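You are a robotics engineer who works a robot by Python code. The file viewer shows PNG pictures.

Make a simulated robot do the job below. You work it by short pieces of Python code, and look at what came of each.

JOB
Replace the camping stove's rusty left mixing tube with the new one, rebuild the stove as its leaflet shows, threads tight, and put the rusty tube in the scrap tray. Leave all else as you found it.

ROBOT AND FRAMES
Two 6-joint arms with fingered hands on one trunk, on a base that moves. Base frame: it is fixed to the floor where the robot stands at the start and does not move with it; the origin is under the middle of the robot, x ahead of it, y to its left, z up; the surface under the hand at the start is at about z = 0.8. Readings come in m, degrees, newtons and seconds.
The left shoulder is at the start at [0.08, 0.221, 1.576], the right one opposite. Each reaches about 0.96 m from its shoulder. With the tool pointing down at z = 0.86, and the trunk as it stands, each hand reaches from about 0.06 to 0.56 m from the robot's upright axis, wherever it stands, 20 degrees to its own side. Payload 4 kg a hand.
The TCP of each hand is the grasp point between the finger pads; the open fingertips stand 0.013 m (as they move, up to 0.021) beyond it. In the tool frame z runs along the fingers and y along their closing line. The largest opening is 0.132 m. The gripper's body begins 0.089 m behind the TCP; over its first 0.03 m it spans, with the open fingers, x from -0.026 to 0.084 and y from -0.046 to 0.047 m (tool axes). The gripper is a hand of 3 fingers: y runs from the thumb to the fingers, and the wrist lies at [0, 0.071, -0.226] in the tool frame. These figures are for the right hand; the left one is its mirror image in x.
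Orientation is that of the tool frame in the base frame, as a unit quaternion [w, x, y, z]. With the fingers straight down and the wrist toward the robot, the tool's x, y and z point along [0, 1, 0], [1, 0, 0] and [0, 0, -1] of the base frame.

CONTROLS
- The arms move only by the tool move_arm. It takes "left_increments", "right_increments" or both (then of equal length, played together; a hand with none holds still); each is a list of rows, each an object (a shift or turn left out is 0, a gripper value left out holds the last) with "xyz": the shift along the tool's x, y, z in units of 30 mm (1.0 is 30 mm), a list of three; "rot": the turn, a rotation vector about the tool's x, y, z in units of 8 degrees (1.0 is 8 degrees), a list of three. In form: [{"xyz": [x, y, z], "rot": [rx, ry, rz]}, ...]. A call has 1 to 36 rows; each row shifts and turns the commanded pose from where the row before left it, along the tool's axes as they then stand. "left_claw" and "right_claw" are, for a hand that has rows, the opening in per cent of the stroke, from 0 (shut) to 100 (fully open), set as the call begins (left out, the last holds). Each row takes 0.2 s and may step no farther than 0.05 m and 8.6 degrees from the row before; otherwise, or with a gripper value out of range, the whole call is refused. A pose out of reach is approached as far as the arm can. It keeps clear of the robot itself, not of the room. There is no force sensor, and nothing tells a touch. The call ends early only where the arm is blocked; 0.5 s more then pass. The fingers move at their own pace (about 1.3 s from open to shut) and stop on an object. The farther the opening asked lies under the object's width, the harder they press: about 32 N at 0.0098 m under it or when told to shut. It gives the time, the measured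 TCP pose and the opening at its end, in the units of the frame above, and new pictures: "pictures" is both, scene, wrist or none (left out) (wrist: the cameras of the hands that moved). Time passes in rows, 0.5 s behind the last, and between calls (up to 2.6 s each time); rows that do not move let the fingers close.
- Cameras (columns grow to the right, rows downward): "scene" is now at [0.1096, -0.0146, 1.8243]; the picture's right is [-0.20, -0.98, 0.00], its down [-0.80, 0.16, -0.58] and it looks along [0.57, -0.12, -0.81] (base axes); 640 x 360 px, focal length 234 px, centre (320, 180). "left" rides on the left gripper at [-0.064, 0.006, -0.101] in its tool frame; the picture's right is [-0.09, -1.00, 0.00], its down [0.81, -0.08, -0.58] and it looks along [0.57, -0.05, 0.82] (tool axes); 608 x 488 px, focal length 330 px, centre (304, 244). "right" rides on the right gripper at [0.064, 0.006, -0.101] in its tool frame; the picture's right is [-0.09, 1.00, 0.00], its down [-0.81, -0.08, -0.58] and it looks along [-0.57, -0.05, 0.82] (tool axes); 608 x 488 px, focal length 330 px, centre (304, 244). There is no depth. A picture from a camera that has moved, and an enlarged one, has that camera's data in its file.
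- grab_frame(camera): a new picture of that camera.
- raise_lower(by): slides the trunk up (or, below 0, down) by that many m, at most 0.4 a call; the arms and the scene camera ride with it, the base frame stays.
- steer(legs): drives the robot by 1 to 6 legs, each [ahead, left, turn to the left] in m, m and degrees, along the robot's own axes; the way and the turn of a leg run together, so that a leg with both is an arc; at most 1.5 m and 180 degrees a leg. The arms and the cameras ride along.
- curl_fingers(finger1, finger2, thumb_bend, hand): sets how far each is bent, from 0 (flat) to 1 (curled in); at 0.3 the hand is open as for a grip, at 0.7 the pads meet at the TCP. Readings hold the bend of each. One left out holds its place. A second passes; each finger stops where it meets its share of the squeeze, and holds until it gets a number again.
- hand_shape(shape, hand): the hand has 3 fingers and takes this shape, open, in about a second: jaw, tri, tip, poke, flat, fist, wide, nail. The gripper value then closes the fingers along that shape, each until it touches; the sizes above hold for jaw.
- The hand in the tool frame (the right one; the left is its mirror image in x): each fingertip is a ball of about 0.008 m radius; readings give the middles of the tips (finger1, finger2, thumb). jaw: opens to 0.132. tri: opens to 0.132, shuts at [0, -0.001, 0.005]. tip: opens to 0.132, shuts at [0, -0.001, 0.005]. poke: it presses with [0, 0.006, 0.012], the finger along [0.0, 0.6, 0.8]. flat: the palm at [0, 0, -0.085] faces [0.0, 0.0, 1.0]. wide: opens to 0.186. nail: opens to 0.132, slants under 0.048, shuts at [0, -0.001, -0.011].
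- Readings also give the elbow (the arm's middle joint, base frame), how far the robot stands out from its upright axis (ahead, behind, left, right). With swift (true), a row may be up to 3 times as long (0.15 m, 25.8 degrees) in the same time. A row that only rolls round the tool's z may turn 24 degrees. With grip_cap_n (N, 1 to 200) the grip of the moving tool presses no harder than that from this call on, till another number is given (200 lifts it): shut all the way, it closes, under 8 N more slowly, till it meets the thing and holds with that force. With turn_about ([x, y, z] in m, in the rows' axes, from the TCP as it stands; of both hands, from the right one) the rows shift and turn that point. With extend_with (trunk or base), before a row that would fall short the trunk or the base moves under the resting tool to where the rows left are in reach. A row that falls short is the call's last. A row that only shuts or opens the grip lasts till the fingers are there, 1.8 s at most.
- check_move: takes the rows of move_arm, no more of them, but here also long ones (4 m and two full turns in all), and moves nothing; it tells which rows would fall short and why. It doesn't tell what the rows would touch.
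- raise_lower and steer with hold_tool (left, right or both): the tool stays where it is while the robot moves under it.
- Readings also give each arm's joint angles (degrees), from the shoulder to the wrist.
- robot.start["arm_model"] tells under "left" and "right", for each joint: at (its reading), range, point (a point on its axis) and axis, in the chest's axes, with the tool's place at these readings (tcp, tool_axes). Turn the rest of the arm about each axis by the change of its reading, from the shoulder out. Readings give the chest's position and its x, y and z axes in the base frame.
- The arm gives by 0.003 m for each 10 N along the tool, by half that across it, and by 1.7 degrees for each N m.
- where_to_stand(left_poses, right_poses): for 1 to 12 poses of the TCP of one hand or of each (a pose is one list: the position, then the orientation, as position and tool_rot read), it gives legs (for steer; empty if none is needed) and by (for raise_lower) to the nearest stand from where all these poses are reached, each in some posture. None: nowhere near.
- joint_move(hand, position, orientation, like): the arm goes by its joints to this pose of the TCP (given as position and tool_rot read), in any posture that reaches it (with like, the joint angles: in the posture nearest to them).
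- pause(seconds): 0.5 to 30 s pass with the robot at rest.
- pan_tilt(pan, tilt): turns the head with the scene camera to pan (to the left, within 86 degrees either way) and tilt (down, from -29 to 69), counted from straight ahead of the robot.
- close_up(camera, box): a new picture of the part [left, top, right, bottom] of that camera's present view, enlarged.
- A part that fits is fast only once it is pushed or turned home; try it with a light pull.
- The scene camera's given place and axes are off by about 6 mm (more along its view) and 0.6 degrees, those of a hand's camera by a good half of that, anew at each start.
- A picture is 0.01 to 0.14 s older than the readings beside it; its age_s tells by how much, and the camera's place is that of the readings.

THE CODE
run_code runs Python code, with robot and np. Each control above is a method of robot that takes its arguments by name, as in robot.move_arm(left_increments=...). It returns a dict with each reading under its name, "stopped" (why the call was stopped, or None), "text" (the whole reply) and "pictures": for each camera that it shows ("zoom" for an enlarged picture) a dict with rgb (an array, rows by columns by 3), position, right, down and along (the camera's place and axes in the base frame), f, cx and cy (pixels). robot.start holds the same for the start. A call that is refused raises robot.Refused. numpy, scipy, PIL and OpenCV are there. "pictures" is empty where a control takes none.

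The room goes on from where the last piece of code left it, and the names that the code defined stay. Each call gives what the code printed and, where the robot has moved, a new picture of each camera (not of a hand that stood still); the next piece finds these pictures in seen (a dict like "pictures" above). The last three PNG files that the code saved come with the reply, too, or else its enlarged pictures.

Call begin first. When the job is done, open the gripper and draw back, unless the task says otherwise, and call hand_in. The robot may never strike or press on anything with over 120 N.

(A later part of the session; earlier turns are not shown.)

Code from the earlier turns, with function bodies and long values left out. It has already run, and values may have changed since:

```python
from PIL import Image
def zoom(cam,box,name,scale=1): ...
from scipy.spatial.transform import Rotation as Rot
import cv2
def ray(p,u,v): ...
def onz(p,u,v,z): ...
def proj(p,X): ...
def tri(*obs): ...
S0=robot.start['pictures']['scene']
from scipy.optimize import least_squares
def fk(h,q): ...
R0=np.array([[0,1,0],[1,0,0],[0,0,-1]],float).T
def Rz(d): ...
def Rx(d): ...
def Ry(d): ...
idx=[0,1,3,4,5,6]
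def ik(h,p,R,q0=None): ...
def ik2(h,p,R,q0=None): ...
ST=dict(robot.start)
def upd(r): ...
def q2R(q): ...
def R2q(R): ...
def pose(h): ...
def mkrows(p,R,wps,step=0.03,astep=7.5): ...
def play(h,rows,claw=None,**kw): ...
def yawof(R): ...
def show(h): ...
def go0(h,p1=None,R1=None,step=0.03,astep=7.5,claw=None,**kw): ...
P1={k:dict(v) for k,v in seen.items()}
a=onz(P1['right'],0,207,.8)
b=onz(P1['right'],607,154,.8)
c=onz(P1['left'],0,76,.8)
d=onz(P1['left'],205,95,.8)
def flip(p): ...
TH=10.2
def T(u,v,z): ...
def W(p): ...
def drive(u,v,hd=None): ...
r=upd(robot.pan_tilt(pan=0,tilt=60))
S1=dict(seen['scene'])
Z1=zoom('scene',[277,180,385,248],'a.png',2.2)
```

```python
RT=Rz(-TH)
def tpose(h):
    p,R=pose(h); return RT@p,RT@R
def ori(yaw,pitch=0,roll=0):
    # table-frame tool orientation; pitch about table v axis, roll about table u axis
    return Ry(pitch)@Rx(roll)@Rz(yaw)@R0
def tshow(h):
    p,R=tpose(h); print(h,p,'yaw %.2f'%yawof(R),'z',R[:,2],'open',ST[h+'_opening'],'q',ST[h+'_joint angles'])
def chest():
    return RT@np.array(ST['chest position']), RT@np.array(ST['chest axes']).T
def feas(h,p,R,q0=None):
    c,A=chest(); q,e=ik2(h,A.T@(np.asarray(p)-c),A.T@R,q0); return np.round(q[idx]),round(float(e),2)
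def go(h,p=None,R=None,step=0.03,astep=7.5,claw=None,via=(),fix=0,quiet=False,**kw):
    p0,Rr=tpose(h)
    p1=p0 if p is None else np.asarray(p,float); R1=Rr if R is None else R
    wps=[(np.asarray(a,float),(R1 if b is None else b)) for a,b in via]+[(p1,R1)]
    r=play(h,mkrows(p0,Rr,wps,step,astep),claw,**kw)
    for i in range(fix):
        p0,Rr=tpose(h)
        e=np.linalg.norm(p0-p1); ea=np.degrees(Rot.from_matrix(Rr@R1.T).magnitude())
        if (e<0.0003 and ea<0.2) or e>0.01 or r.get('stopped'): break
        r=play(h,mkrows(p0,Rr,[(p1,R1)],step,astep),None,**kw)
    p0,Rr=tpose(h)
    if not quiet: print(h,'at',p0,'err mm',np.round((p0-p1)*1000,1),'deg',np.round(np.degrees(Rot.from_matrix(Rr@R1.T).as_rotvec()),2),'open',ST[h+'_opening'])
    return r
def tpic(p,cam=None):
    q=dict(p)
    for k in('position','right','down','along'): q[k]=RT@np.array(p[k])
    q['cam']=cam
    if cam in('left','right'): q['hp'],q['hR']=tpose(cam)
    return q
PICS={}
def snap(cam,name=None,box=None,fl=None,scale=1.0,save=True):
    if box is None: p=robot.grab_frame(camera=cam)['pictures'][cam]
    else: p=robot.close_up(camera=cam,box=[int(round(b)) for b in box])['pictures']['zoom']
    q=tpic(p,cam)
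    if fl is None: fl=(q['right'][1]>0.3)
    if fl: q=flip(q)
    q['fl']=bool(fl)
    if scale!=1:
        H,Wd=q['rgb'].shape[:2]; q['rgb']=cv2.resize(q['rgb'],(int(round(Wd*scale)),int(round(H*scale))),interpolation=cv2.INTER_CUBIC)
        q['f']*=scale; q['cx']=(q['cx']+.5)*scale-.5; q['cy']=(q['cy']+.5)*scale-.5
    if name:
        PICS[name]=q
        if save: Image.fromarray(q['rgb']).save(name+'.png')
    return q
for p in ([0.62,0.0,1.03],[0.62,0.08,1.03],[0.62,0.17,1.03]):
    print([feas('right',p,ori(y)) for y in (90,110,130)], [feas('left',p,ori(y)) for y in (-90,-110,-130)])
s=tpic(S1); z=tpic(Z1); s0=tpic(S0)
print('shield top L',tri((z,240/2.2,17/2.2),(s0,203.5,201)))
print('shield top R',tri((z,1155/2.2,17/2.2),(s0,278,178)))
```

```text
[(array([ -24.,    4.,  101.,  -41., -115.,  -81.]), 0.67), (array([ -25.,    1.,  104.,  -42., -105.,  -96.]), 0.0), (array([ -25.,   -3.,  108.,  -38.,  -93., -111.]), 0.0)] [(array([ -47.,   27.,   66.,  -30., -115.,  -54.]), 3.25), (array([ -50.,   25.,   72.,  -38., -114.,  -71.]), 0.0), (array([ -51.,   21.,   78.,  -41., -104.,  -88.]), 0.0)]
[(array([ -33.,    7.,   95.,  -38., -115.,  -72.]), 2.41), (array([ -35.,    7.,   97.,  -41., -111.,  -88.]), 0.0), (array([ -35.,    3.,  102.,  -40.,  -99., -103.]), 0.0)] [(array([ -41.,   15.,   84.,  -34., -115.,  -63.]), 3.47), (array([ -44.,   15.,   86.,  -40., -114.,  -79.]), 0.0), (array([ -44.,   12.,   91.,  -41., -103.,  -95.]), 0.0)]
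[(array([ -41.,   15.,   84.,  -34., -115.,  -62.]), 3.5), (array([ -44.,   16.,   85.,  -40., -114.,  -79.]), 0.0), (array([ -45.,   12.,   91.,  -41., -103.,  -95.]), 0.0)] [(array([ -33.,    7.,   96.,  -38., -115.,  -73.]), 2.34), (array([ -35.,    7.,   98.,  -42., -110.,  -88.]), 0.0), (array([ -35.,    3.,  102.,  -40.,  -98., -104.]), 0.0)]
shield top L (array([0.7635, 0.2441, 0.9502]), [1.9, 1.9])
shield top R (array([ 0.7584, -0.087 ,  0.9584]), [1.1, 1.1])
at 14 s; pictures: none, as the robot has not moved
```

```python
go('right',[0.60,0.0,1.02],ori(105)); tshow('right')
snap('right','v1',scale=2)
go('right',[0.60,0.14,1.02],ori(115)); tshow('right')
snap('right','v2',scale=2)
print(feas('right',[0.66,0.0,1.02],ori(180)))
go('right',[0.66,0.0,1.02],ori(180)); tshow('right')
snap('right','v3',scale=2,fl=True)
```

```text
right at [0.597  0.0001 1.02  ] err mm [-3.   0.1 -0. ] deg [-0.36  0.44 -0.02] open 0.1321
right [0.597  0.0001 1.02  ] yaw 104.98 z [-0.0077 -0.0063 -1.    ] open 0.1321 q [-26.9, -1.6, 0.0, 105.7, -41.7, -108.6, -90.3]
right at [0.6    0.1396 1.0198] err mm [-0.  -0.4 -0.2] deg [ 0.36 -0.07  0.08] open 0.1321
right [0.6    0.1396 1.0198] yaw 115.08 z [ 0.0012  0.0062 -1.    ] open 0.1321 q [-43.3, 8.9, 0.0, 93.3, -40.6, -110.8, -83.5]
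(array([ -16.,   -4.,  108.,  -11.,  -66., -163.]), 0.0)
right at [ 0.6607 -0.0019  1.0213] err mm [ 0.7 -1.9  1.3] deg [ 0.04 -0.41 -0.06] open 0.1321
right [ 0.6607 -0.0019  1.0213] yaw 179.94 z [ 0.0072  0.0008 -1.    ] open 0.1321 q [-16.0, -4.2, 0.0, 108.6, -11.3, -65.5, -162.8]
at 21 s; pictures: scene, right, v1.png, v2.png, v3.png
```

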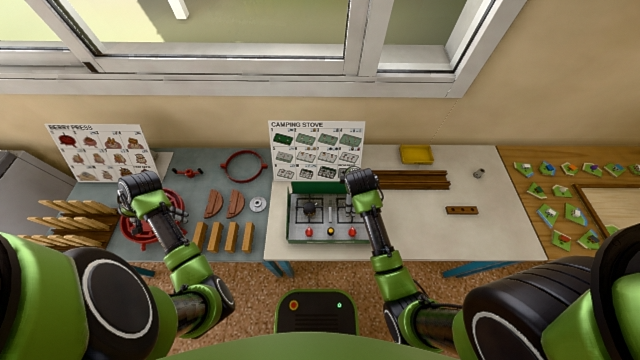

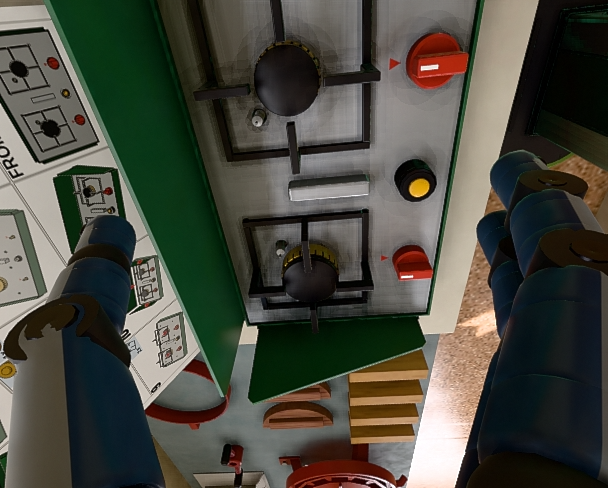

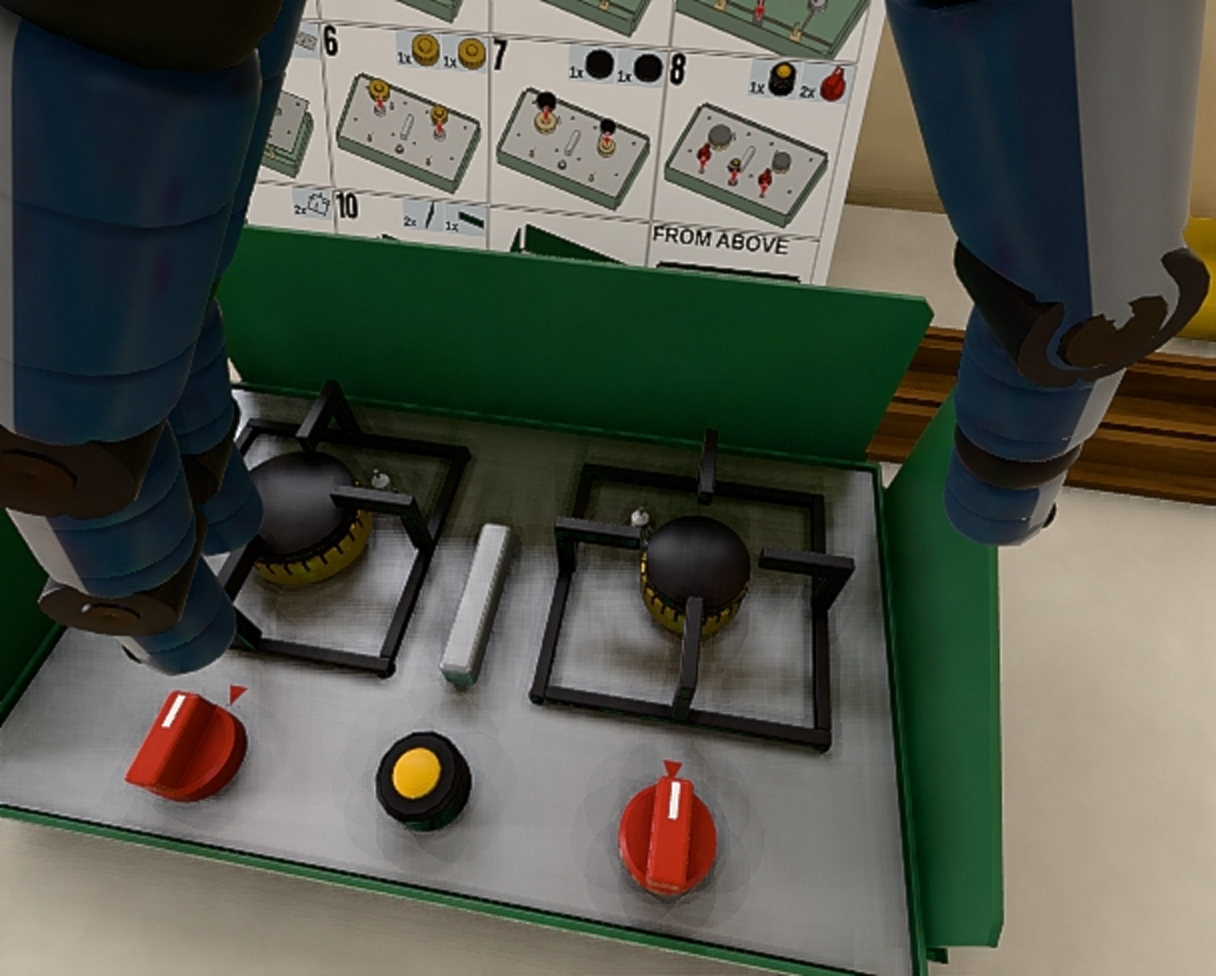

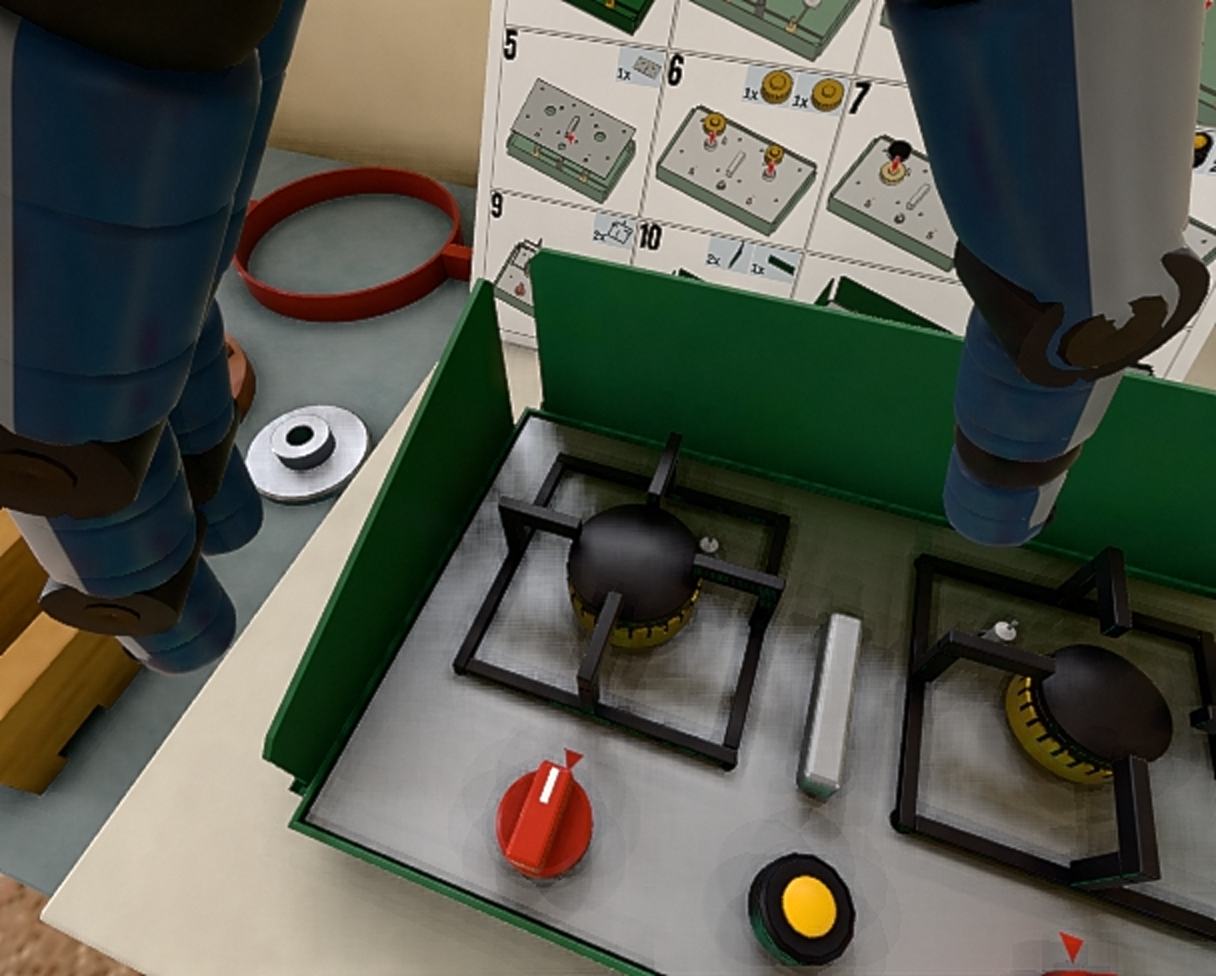

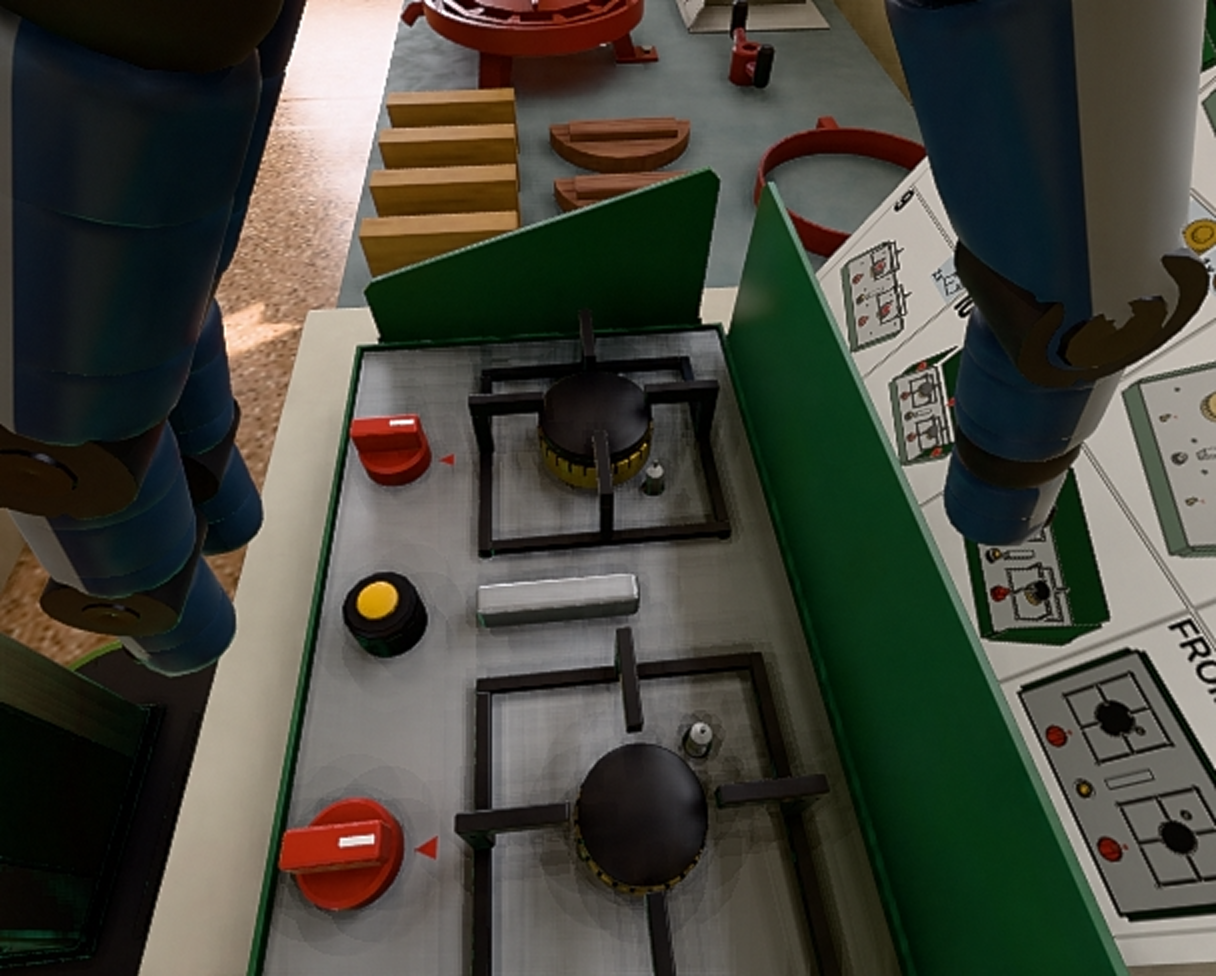

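```python
v1,v2,v3=PICS['v1'],PICS['v2'],PICS['v3']
F={}
F['tL']=tri((v1,237,693),(v2,572,757),(v3,448,460))
F['tR']=tri((v1,672,768),(v2,1071,946),(v3,428,848))
F['wL']=tri((v1,174,709),(v2,550,785),(v3,402,423))
F['wR']=tri((v1,674,799),(v3,358,840))
F['Y']=tri((v1,416,773),(v2,809,906),(v3,376,600))
for k,v in F.items(): print(k,v)
CAL=[v1,v2,v3]
for p,R in [([0.60,0.05,1.01],ori(180)),([0.58,0.0,1.0],ori(140)),([0.56,0.08,1.0],ori(105)),([0.54,0.10,0.97],ori(100,10)),([0.60,0.06,1.02],ori(110,-20)),([0.58,-0.02,1.02],ori(100,0,20))]:
    f=feas('right',p,R); print(f)
    if f[1]<0.05:
        go('right',p,R); CAL.append(snap('right',scale=2))
ims=[cv2.resize(c['rgb'],(456,366)) for c in CAL]
while len(ims)%3: ims.append(ims[0]*0)
Image.fromarray(np.vstack([np.hstack(ims[i:i+3]) for i in range(0,len(ims),3)])).save('a.png')
```

```text
tL (array([0.593 , 0.153 , 0.8475]), [1.2, 0.8, 0.5])
tR (array([ 0.5933, -0.0277,  0.849 ]), [0.8, 0.6, 0.6])
wL (array([0.5765, 0.1531, 0.8791]), [1.3, 0.8, 0.9])
wR (array([ 0.5769, -0.0271,  0.8768]), [0.1, 0.1])
Y (array([0.5717, 0.0625, 0.8724]), [1.1, 0.7, 0.7])
(array([ -28.,  -10.,  112.,  -19.,  -67., -150.]), 0.0)
right at [0.5996 0.0496 1.0091] err mm [-0.4 -0.4 -0.9] deg [ 0.    0.   -0.06] open 0.1321
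(array([ -27.,  -11.,  111.,  -37.,  -84., -114.]), 0.0)
right at [0.58   0.0014 1.0017] err mm [0.  1.4 1.7] deg [0.25 0.33 0.21] open 0.1321
(array([ -40.,    0.,  100.,  -40., -114.,  -77.]), 0.0)
right at [0.5621 0.0792 0.9997] err mm [ 2.1 -0.8 -0.3] deg [-0.67 -0.49 -0.35] open 0.1321
(array([ -39.,    4.,   90.,  -32., -115.,  -74.]), 1.4)
(array([ -42.,   -7.,  107.,  -51., -100.,  -71.]), 0.0)
right at [0.5991 0.0594 1.0195] err mm [-0.9 -0.6 -0.5] deg [0.15 0.59 0.07] open 0.1321
(array([ -12.,   -8.,  113.,  -21., -102.,  -92.]), 0.0)
right at [ 0.5789 -0.0184  1.0201] err mm [-1.1  1.6  0.1] deg [ 0.51 -0.22  0.37] open 0.1321
at 28 s; pictures: scene, right, a.png
```

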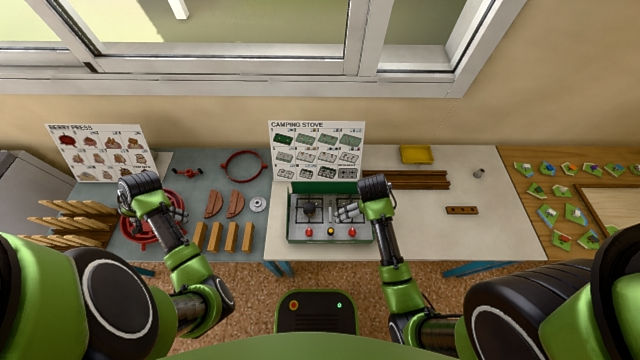

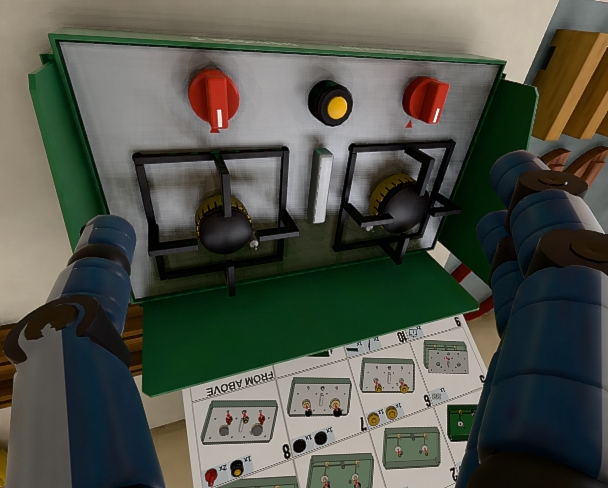

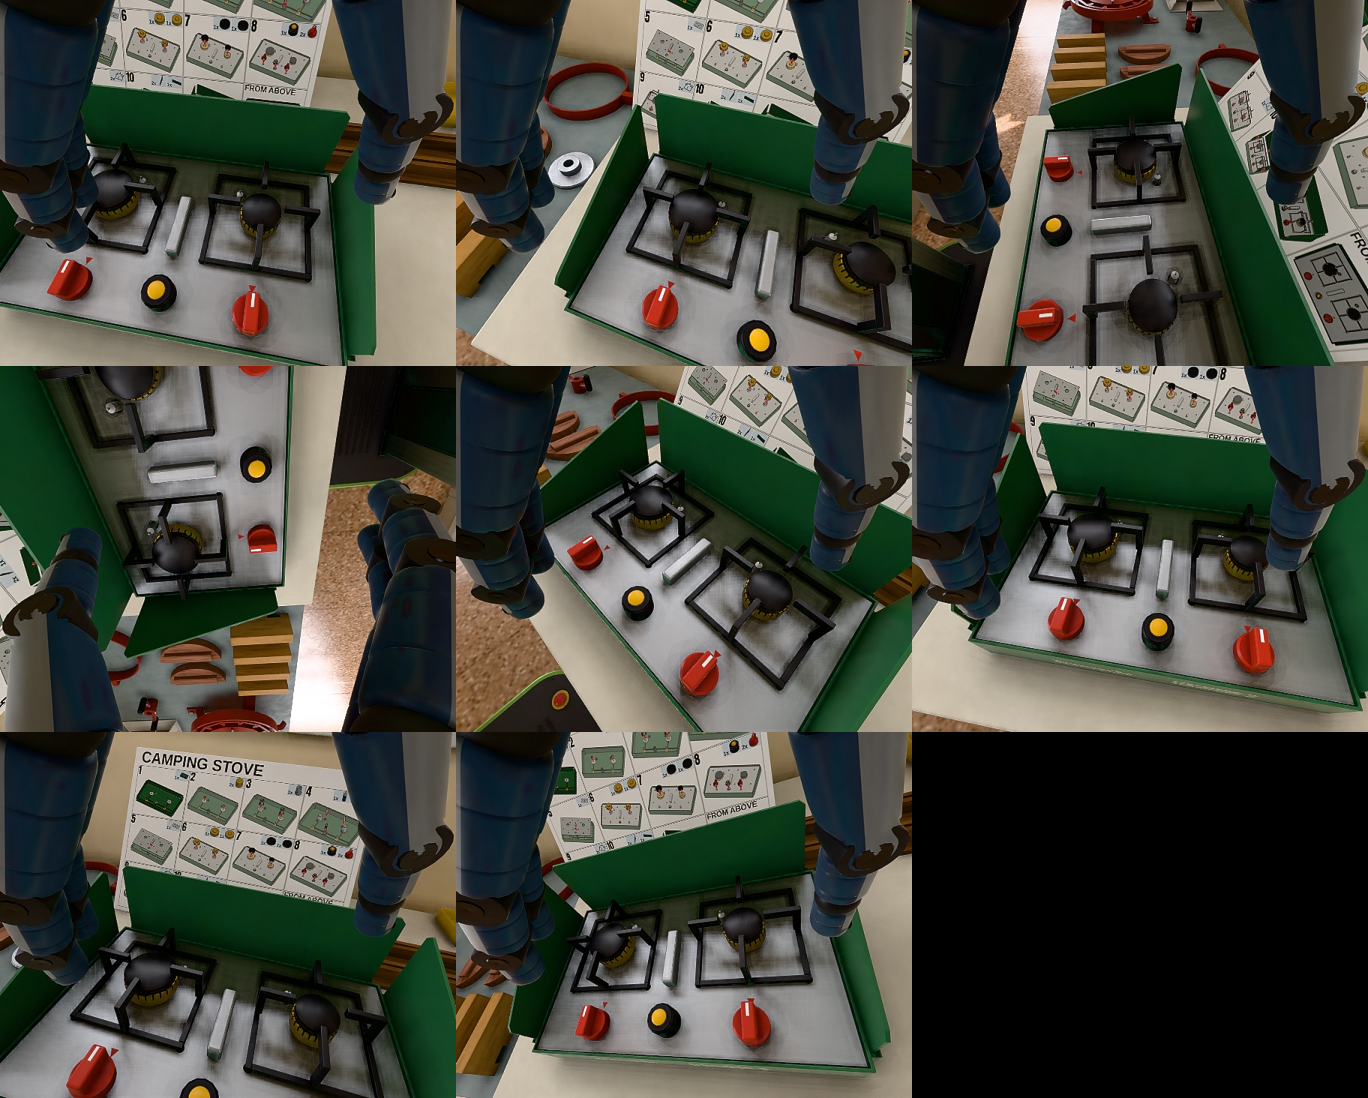

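```python
def blob(q,X,kind,rad=25):
    u,v=proj(q,X); H,Wd=q['rgb'].shape[:2]
    if not(rad<u<Wd-rad and rad<v<H-rad): return None
    u0,v0=int(u)-rad,int(v)-rad
    a=q['rgb'][v0:v0+2*rad,u0:u0+2*rad].astype(float); r,g,b=a[...,0],a[...,1],a[...,2]
    if kind=='t': m=(r>g*1.7)&(r>70)
    elif kind=='w': m=(g>130)&(b>120)&(r>170)
    elif kind=='Y': m=(r>130)&(g>90)&(b<g*0.65)
    n,l,st,c=cv2.connectedComponentsWithStats(m.astype(np.uint8))
    best=None
    for i in range(1,n):
        x,y,w,h,A=st[i]
        if A<15 or x==0 or y==0 or x+w==2*rad or y+h==2*rad: continue
        d=np.hypot(c[i][0]+u0-u,c[i][1]+v0-v)
        if best is None or d<best[0]: best=(d,c[i][0]+u0,c[i][1]+v0,A)
    return None if best is None else best[1:]
def marks(q):
    return {k:blob(q,F[k][0],k[0],45 if k=='Y' else 32) for k in F}
A=(np.array([0.58,0.02,1.0]),ori(115))
go('right',*A)
cur=A
def dr(h,cur,tgt):
    r=play(h,mkrows(cur[0],cur[1],[tgt])); p,R=tpose(h)
    print('meas-cmd',np.round((p-tgt[0])*1000,1),np.round(np.degrees(Rot.from_matrix(R@tgt[1].T).as_rotvec()),2),ST[h+'_joint angles'],ST['chest position']); return tgt
q=snap('right',scale=2); CAL.append(q); print({k:np.round(v[:2],1) for k,v in marks(q).items() if v})
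for B in [(np.array([0.60,0.06,1.02]),ori(130)),(np.array([0.56,-0.04,1.02]),ori(100)),(np.array([0.58,0.02,1.03]),ori(115)),(np.array([0.58,0.02,0.98]),ori(115))]:
    cur=dr('right',cur,B); CAL.append(snap('right',scale=2))
    cur=dr('right',cur,A); q=snap('right',scale=2); CAL.append(q); print({k:np.round(v[:2],1) for k,v in marks(q).items() if v})
```

```text
right at [0.582  0.0206 0.9988] err mm [ 2.   0.6 -1.2] deg [-0.34 -0.04 -0.54] open 0.1321
{'tL': array([309.6, 598.3]), 'wL': array([251.7, 600.7]), 'wR': array([741.9, 773.6]), 'Y': array([476.5, 700.7])}
meas-cmd [ 1.8  1.7 -1.9] [-0.03  0.11 -0.4 ] [-34.9, -1.0, 0.0, 104.7, -40.3, -97.5, -102.4] [0.1476, 0.152, 1.5762]
meas-cmd [ 0.6 -0.7 -0.8] [-0.31 -0.27 -0.29] [-31.4, -4.6, 0.0, 105.2, -41.3, -102.3, -91.8] [0.1475, 0.1516, 1.5762]
{'tL': array([310.5, 596.5]), 'wL': array([252.6, 598.2]), 'wR': array([741.1, 773.7]), 'Y': array([476. , 699.3])}
meas-cmd [ 0.8  1.4 -1.6] [-0.   -0.11 -0.28] [-23.2, -8.4, 0.0, 112.3, -41.4, -109.1, -88.7] [0.1475, 0.1515, 1.5762]
meas-cmd [ 0.3  0.9 -0.6] [-0.26  0.2  -0.4 ] [-31.4, -4.3, 0.0, 105.0, -41.0, -102.6, -91.9] [0.1477, 0.152, 1.5762]
{'tL': array([314.5, 597.4]), 'wL': array([257.1, 599.7]), 'wR': array([747.4, 773.5]), 'Y': array([481.4, 700.1])}
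meas-cmd [ 2.5  2.3 -0.4] [-0.13  0.1  -0.4 ] [-31.4, -3.8, 0.0, 109.5, -41.8, -106.3, -95.2] [0.1475, 0.1519, 1.5762]
meas-cmd [ 3.4  1.1 -1.9] [-0.13  0.1  -0.4 ] [-31.3, -4.2, 0.0, 104.8, -40.9, -102.5, -91.9] [0.1476, 0.1517, 1.5762]
{'tL': array([313.2, 599.8]), 'wL': array([255. , 602.8]), 'wR': array([747.1, 776.7]), 'Y': array([480.1, 703. ])}
meas-cmd [ 3.4  1.2 -0.9] [-0.13  0.1  -0.4 ] [-31.2, -4.3, 0.0, 101.6, -40.5, -99.9, -89.7] [0.1477, 0.1518, 1.5762]
meas-cmd [ 2.3 -0.3 -0.4] [-0.13  0.1  -0.4 ] [-31.1, -4.3, 0.0, 104.9, -40.9, -102.3, -91.9] [0.1475, 0.1518, 1.5762]
{'tL': array([311.1, 600.1]), 'wL': array([252.6, 602.7]), 'wR': array([744.8, 777.4]), 'Y': array([477.6, 703.4])}
at 38 s; pictures: scene, right
```

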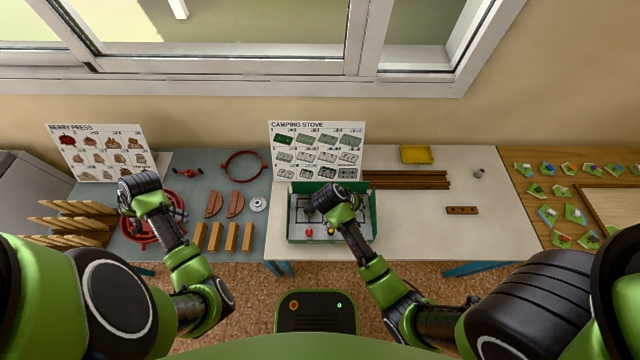

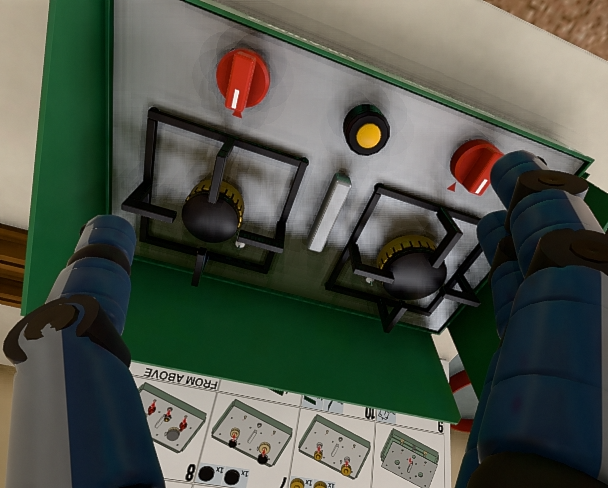

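```python
def camR(q): return np.array([q['right'],q['down'],q['along']]).T*(np.array([-1,-1,1]) if q.get('fl') else 1)
for q in CAL[:10]:
    print(q['hR'].T@(q['position']-q['hp'])*1000, np.degrees(Rot.from_matrix(q['hR'].T@camR(q)).as_rotvec()), q['f'],q['cx'],q['cy'])
OBS=[(i,k,v[0],v[1]) for i,q in enumerate(CAL) for k,v in marks(q).items() if v]
keys=list(F)
def applycal(q,c):
    q=dict(q); Rc=camR(q); s=np.array([-1,-1,1]) if q.get('fl') else 1
    q['position']=q['position']+Rc@c[:3]
    Rn=(Rc@Rot.from_rotvec(c[3:6]).as_matrix())*s
    q['right'],q['down'],q['along']=Rn.T
    return q
def res(x,pr=True):
    c=x[:6]; P=x[6:].reshape(-1,3); qs=[applycal(q,c) for q in CAL]
    r=[proj(qs[i],P[keys.index(k)])-np.array([u,v]) for i,k,u,v in OBS]
    return np.r_[np.ravel(r),c[:3]/0.003*2,c[3:]/0.006*2] if pr else np.array(r)
x0=np.r_[np.zeros(6),np.ravel([F[k][0] for k in keys])]
print('before',res(x0,False).std())
s=least_squares(res,x0,x_scale=0.001); print(s.x[:3]*1000,np.degrees(s.x[3:6])); print(dict(zip(keys,s.x[6:].reshape(-1,3))))
r=res(s.x,False); print(r.std())
for i in range(len(CAL)): print(i,[(k,np.round(rr,1).tolist()) for (j,k,_,_),rr in zip(OBS,r) if j==i])
```

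```text
[  65.9449    6.0657 -101.0289] [-26.699  -29.2453  92.0802] 660.6 606.5 486.5
[  64.5837    6.1745 -101.811 ] [-26.5128 -29.1932  92.0991] 660.6 606.5 486.5
[  63.077     5.6923 -101.3929] [-26.5959 -29.1458  92.1468] 660.6 606.5 486.5
[  62.4321    6.4923 -101.9   ] [-26.4146 -29.0285  92.1271] 660.6 608.5 488.5
[  65.1822    7.0953 -100.723 ] [-26.4052 -29.2226  92.0047] 660.6 606.5 486.5
[  66.7288    7.8613 -100.6655] [-26.5211 -28.9244  91.9907] 660.6 606.5 486.5
[  66.1433    7.7746 -101.8734] [-26.5731 -29.1949  92.0001] 660.6 606.5 486.5
[  66.3225    7.3288 -100.6411] [-26.3793 -29.0594  92.1984] 660.6 606.5 486.5
[  65.0705    5.6162 -102.4177] [-26.3201 -29.0752  92.0016] 660.6 606.5 486.5
[  65.3448    5.7683 -101.5768] [-26.4307 -29.1172  92.1288] 660.6 606.5 486.5
before 2.7702077103351614
[1.2984 0.9543 0.9119] [-0.1676 -0.1262 -0.1754]
{'tL': array([0.5938, 0.1542, 0.8488]), 'tR': array([ 0.5948, -0.0258,  0.8508]), 'wL': array([0.5769, 0.1543, 0.8802]), 'wR': array([ 0.5778, -0.0259,  0.8806]), 'Y': array([0.5728, 0.064 , 0.8734])}
1.9214450765942903
0 [('tL', [-0.1, -0.5]), ('wL', [-0.3, -0.7]), ('wR', [-0.9, -0.2]), ('Y', [-0.6, -0.7])]
1 [('wL', [-2.9, 1.8]), ('Y', [-2.9, 2.0])]
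2 [('tL', [0.5, 0.1]), ('tR', [0.6, -0.7]), ('wL', [0.7, -0.0]), ('wR', [1.0, 0.5]), ('Y', [0.0, -0.1])]
3 [('tL', [-0.7, -0.1]), ('wL', [-1.1, 0.2]), ('Y', [-0.5, -0.7])]
4 [('tL', [-0.3, -2.6]), ('wL', [-0.5, -2.8]), ('wR', [0.1, -3.8]), ('Y', [-0.4, -3.3])]
5 [('wL', [1.0, -3.7]), ('wR', [0.1, -2.7]), ('Y', [1.0, -3.7])]
6 [('wL', [2.6, -1.6])]
7 [('tL', [1.4, -3.0]), ('wL', [1.5, -3.3]), ('wR', [0.9, -4.3]), ('Y', [1.2, -3.8])]
8 [('tL', [-1.6, 0.9]), ('wL', [-2.0, 1.1]), ('wR', [-2.7, 2.2]), ('Y', [-2.2, 1.3])]
9 [('tL', [0.3, 1.7]), ('tR', [0.3, 0.8]), ('wL', [0.3, 1.9]), ('Y', [0.0, 1.9])]
10 [('tL', [-1.8, 1.5]), ('wL', [-2.1, 1.7]), ('wR', [-1.5, 1.6]), ('Y', [-1.4, 1.5])]
11 [('wL', [2.8, 0.6]), ('wR', [0.3, 1.5]), ('Y', [1.5, 1.0])]
12 [('tL', [0.9, 0.1]), ('wL', [0.6, 0.3]), ('wR', [0.6, 1.7]), ('Y', [0.8, 0.6])]
13 [('tL', [-1.9, 4.0]), ('wL', [-2.4, 4.5]), ('wR', [-0.8, 6.0]), ('Y', [-1.6, 5.1])]
14 [('tL', [1.0, 0.4]), ('wL', [1.0, 0.1]), ('wR', [1.3, 1.2]), ('Y', [1.2, 0.5])]
15 [('tL', [3.0, -1.4]), ('wL', [0.6, 1.8]), ('wR', [3.9, -1.7]), ('Y', [3.6, -2.1])]
16 [('tL', [-2.0, -1.4]), ('wL', [-2.4, -1.5]), ('wR', [-2.1, -1.3]), ('Y', [-1.9, -1.7])]
at 38 s; pictures: none, as the robot has not moved
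```

```python
for q in CAL:
    d=1.0 if q['fl'] else -1.0
    q['cx']+=d; q['cy']+=d
s=least_squares(res,x0,x_scale=0.001); print(s.x[:3]*1000,np.degrees(s.x[3:6])); 
CC={'right':s.x[:6].copy(),'left':np.zeros(6),'scene':np.zeros(6)}
MK=dict(zip(keys,s.x[6:].reshape(-1,3))); print(MK)
def tpic(p,cam=None):
    q=dict(p)
    for k in('position','right','down','along'): q[k]=RT@np.array(p[k])
    q['cam']=cam; q['cx']=p['cx']-.5; q['cy']=p['cy']-.5
    if cam in('left','right'): q['hp'],q['hR']=tpose(cam)
    if cam: q=applycal(q,CC[cam])
    return q
CALc=[applycal(q,CC['right']) for q in CAL]
print('table corner',onz(CALc[1],42,915,0.8),'before',W([0.4021,0.4371,0.8]))
def rect(q,z,u0,u1,v0,v1,res=0.0003,grid=0.01,name=None):
    us=np.arange(u1,u0,-res); vs=np.arange(v1,v0,-res)
    U,V=np.meshgrid(us,vs,indexing='ij'); m=proj(q,np.stack([U,V,U*0+z],-1)).astype(np.float32)
    im=cv2.remap(q['rgb'],m[...,0],m[...,1],cv2.INTER_CUBIC)
    if grid:
        for u in np.arange(np.ceil(u0/grid)*grid,u1,grid):
            y=int(round((u1-u)/res))
            cv2.putText(im,'%d'%round(u*1000),(2,y+4),0,0.35,(255,255,0),1)
            for v in np.arange(np.ceil(v0/grid)*grid,v1,grid):
                x=int(round((v1-v)/res)); cv2.circle(im,(x,y),1,(0,255,255),-1)
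        for v in np.arange(np.ceil(v0/grid)*grid,v1,grid):
            x=int(round((v1-v)/res)); cv2.putText(im,'%d'%round(v*1000),(x-10,10),0,0.35,(255,255,0),1)
    if name: Image.fromarray(im).save(name+'.png')
    return im
rect(CALc[7],0.85,0.52,0.79,-0.14,0.27,name='a')
rect(CALc[5],0.85,0.52,0.79,-0.14,0.27,name='b')
go('right',[0.60,-0.25,1.02],ori(100))
for p,R in [([0.50,0.25,0.93],ori(-120,-30)),([0.48,0.25,0.92],Rz(-35)@ori(-90,-30)),([0.48,0.2,0.92],Rz(-20)@ori(-90,-30))]:
    print(feas('left',p,R))
```

```text
[1.0674 0.8152 0.92  ] [-0.1203 -0.1488 -0.1885]
{'tL': array([0.5937, 0.1541, 0.8491]), 'tR': array([ 0.5948, -0.0259,  0.8509]), 'wL': array([0.5769, 0.1543, 0.8803]), 'wR': array([ 0.5778, -0.0259,  0.8807]), 'Y': array([0.5727, 0.064 , 0.8735])}
table corner [0.4749 0.3413 0.8   ] before [0.4731 0.359  0.8   ]
right at [ 0.5979 -0.2516  1.018 ] err mm [-2.1 -1.6 -2. ] deg [-0.23  0.    0.19] open 0.1321
(array([-55., -27., 104., -59., -88., -46.]), 0.0)
(array([-41., -36., 109., -51., -61., -52.]), 0.0)
(array([-60., -26., 104., -48., -89., -34.]), 0.0)
at 41 s; pictures: scene, right, a.png, b.png
```

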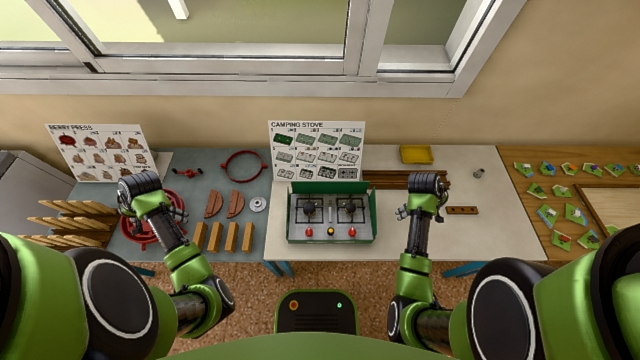

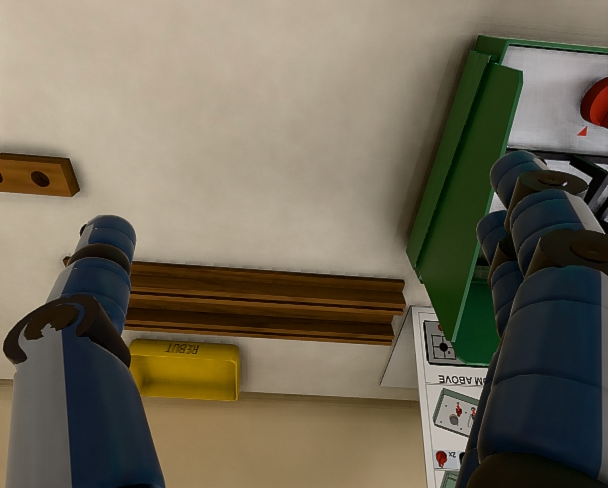

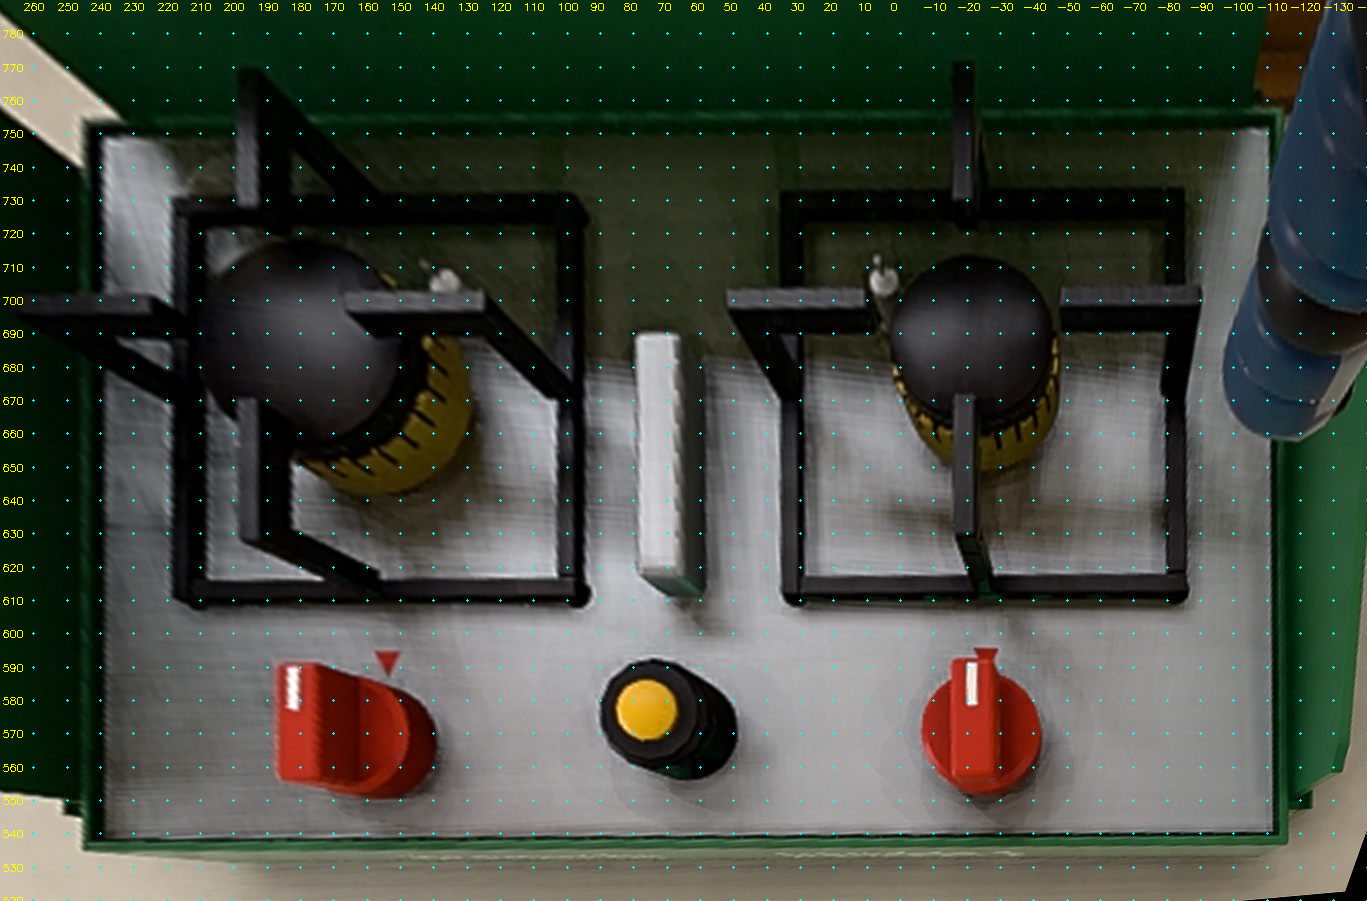

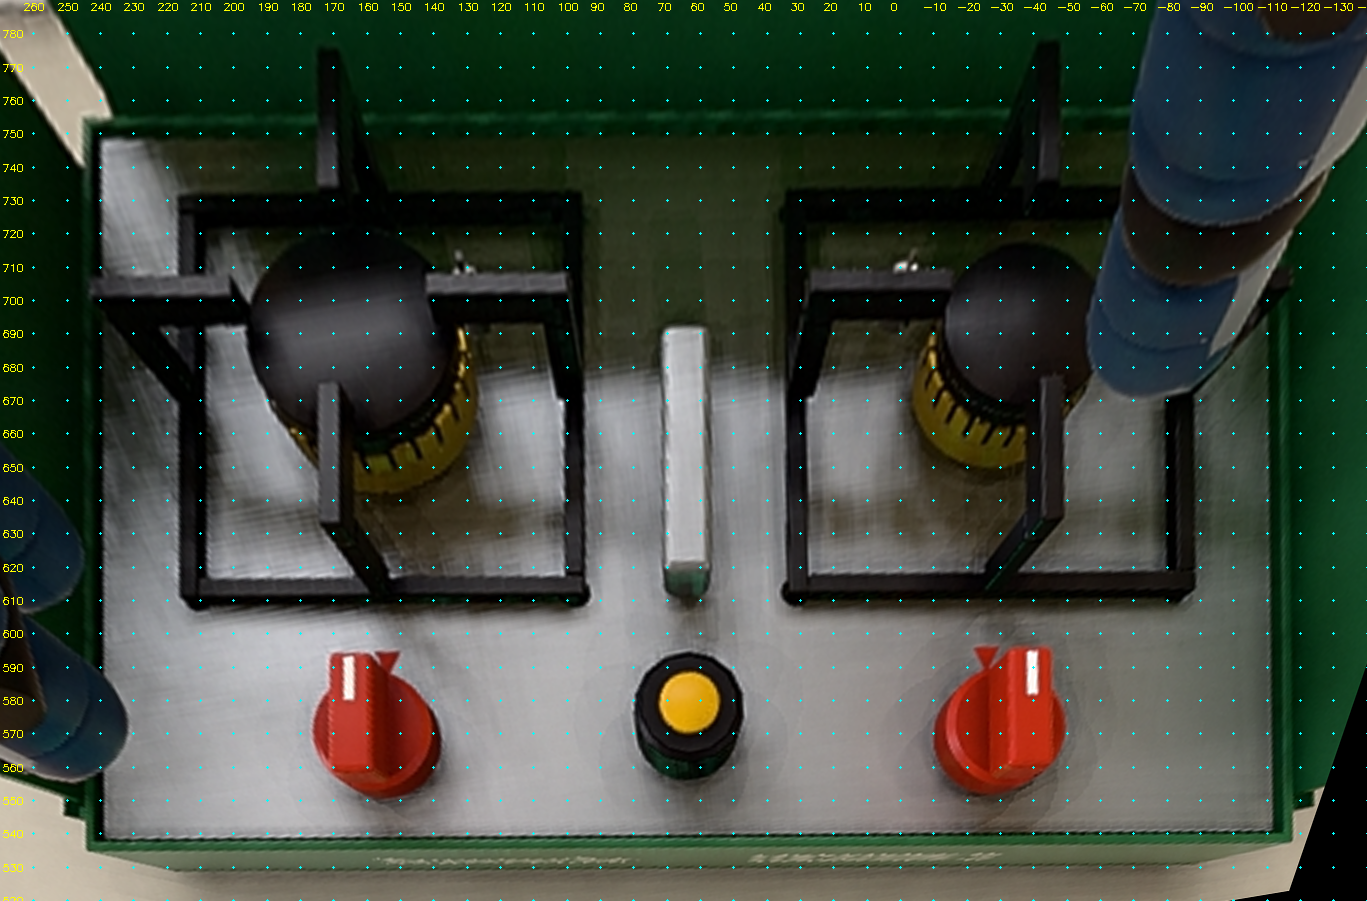

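```python
go('left',[0.52,0.40,1.03],ori(-110,-10))
go('left',[0.50,0.25,0.97],Rz(-35)@ori(-90,-30)); tshow('left')
snap('left','l1',scale=2)
go('left',[0.485,0.20,0.90],Rz(-25)@ori(-90,-35)); tshow('left'); print(ST['left_elbow'])
snap('left','l2',scale=2)
```

```text
left at [0.5203 0.3979 1.0287] err mm [ 0.3 -2.1 -1.3] deg [0.19 0.2  0.26] open 0.1321
left at [0.5007 0.2535 0.9705] err mm [0.7 3.5 0.5] deg [-0.27 -0.29 -0.09] open 0.1321
left [0.5007 0.2535 0.9705] yaw -125.09 z [ 0.4134 -0.2915 -0.8626] open 0.1321 q [-35.8, -36.2, 0.0, 118.2, -47.1, -62.0, -62.6]
left at [0.4853 0.1998 0.9016] err mm [ 0.3 -0.2  1.6] deg [ 0.35 -0.12 -0.15] open 0.1321
left [0.4853 0.1998 0.9016] yaw -115.15 z [ 0.5209 -0.2387 -0.8196] open 0.1321 q [-60.2, -27.4, 0.0, 99.9, -52.5, -79.8, -28.5]
[0.0956, 0.4907, 1.2272]
at 47 s; pictures: scene, left, l1.png, l2.png
```

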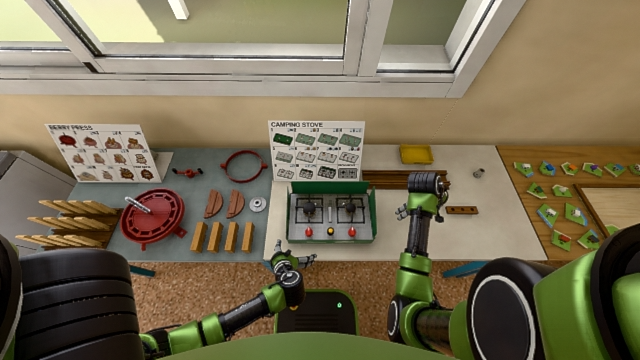

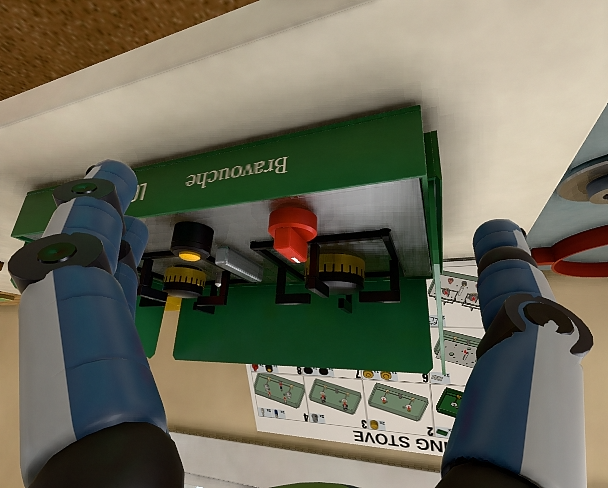

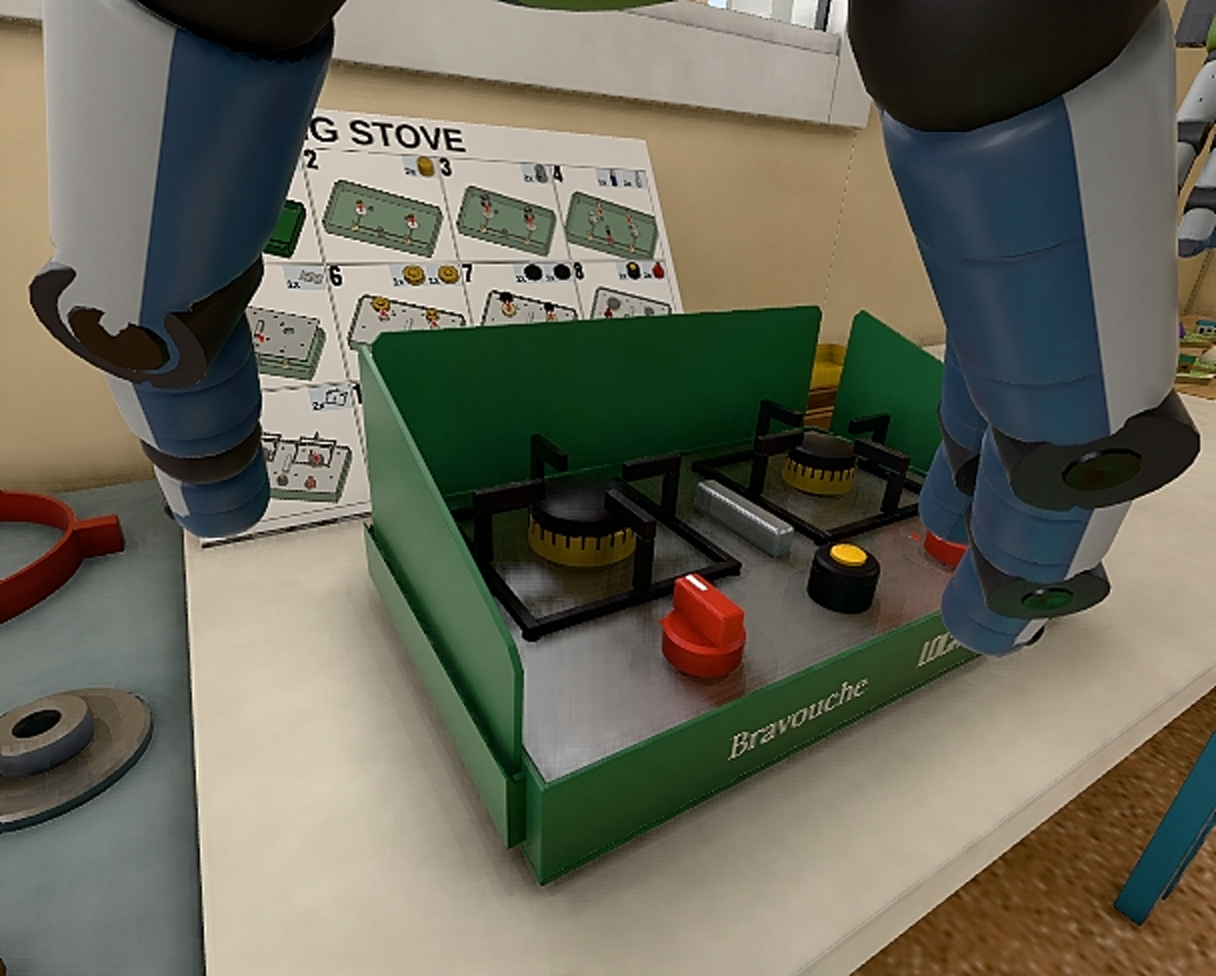

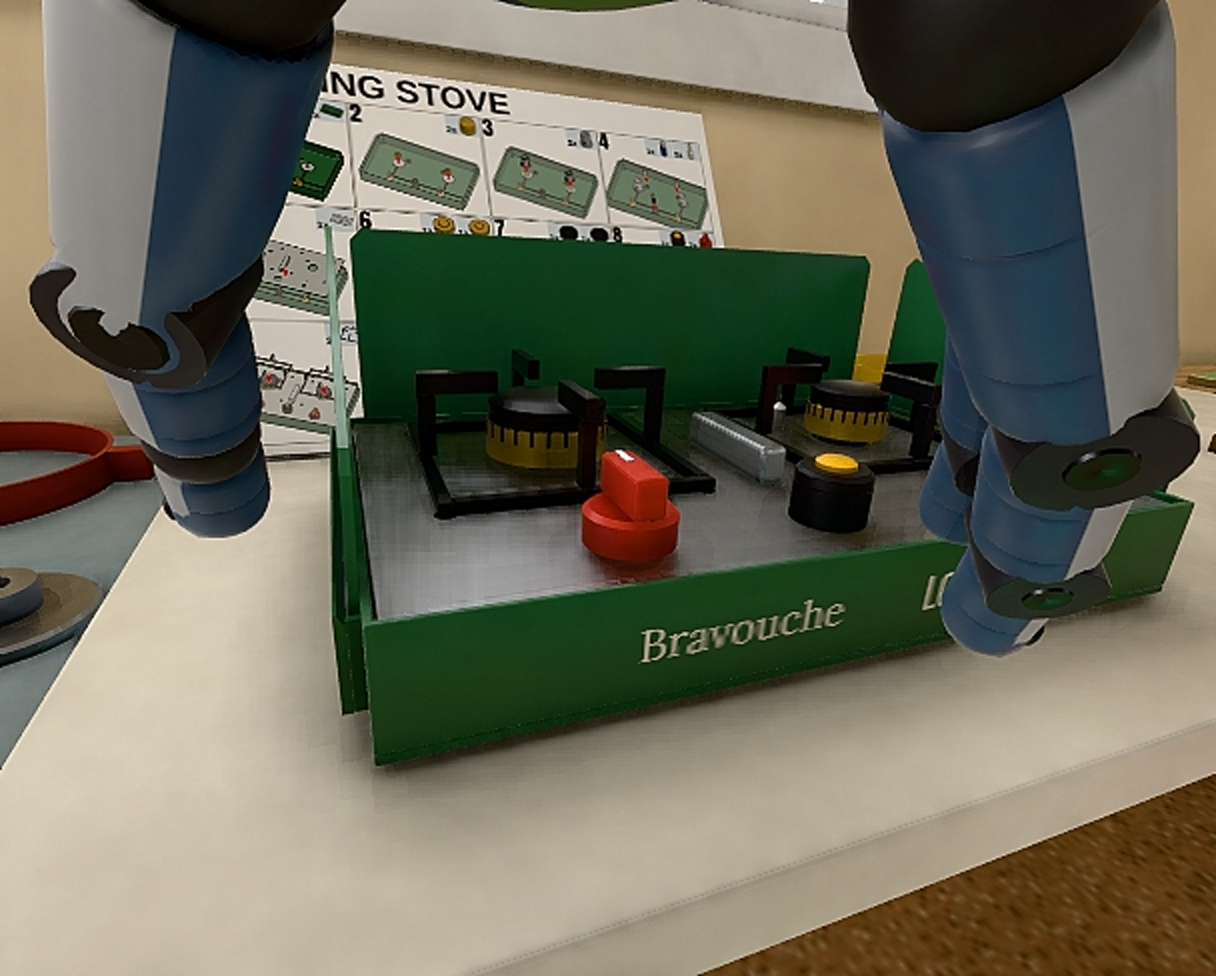

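```python
def zat(cam,X,half=0.04,name=None,scale=1.6,fl=None,ref=None):
    # enlarged picture round a table-frame point
    q=tpic(robot.grab_frame(camera=cam)['pictures'][cam],cam) if ref is None else ref
    u,v=proj(q,X); d=(np.asarray(X)-q['position'])@q['along']; H,Wd=q['rgb'].shape[:2]
    hw=max(half*q['f']/d,Wd/12); hh=hw*H/Wd
    hw=min(hw,Wd/2);hh=min(hh,H/2)
    u=np.clip(u,hw,Wd-hw); v=np.clip(v,hh,H-hh)
    return snap(cam,name,box=[u-hw,v-hh,u+hw,v+hh],scale=scale,fl=fl)
zat('left',[0.65,0.154,0.865],0.075,'a',2); zat('left',[0.57,0.11,0.865],0.07,'b',2); zat('left',[0.65,0.0,0.865],0.07,'c',2)
l2=PICS['l2']; print(marks(l2),[proj(l2,MK[k]) for k in MK])
```

```text
{'tL': None, 'tR': None, 'wL': (np.float64(624.0340909090909), np.float64(455.14772727272725), np.int32(88)), 'wR': None, 'Y': (np.float64(836.1613545816733), np.float64(461.0557768924303), np.int32(502))} [array([611.1782, 523.7935]), array([965.8543, 481.2322]), array([633.2047, 458.2852]), array([1014.3512,  429.4833]), array([852.8794, 462.9168])]
at 47 s; pictures: a.png, b.png, c.png
```

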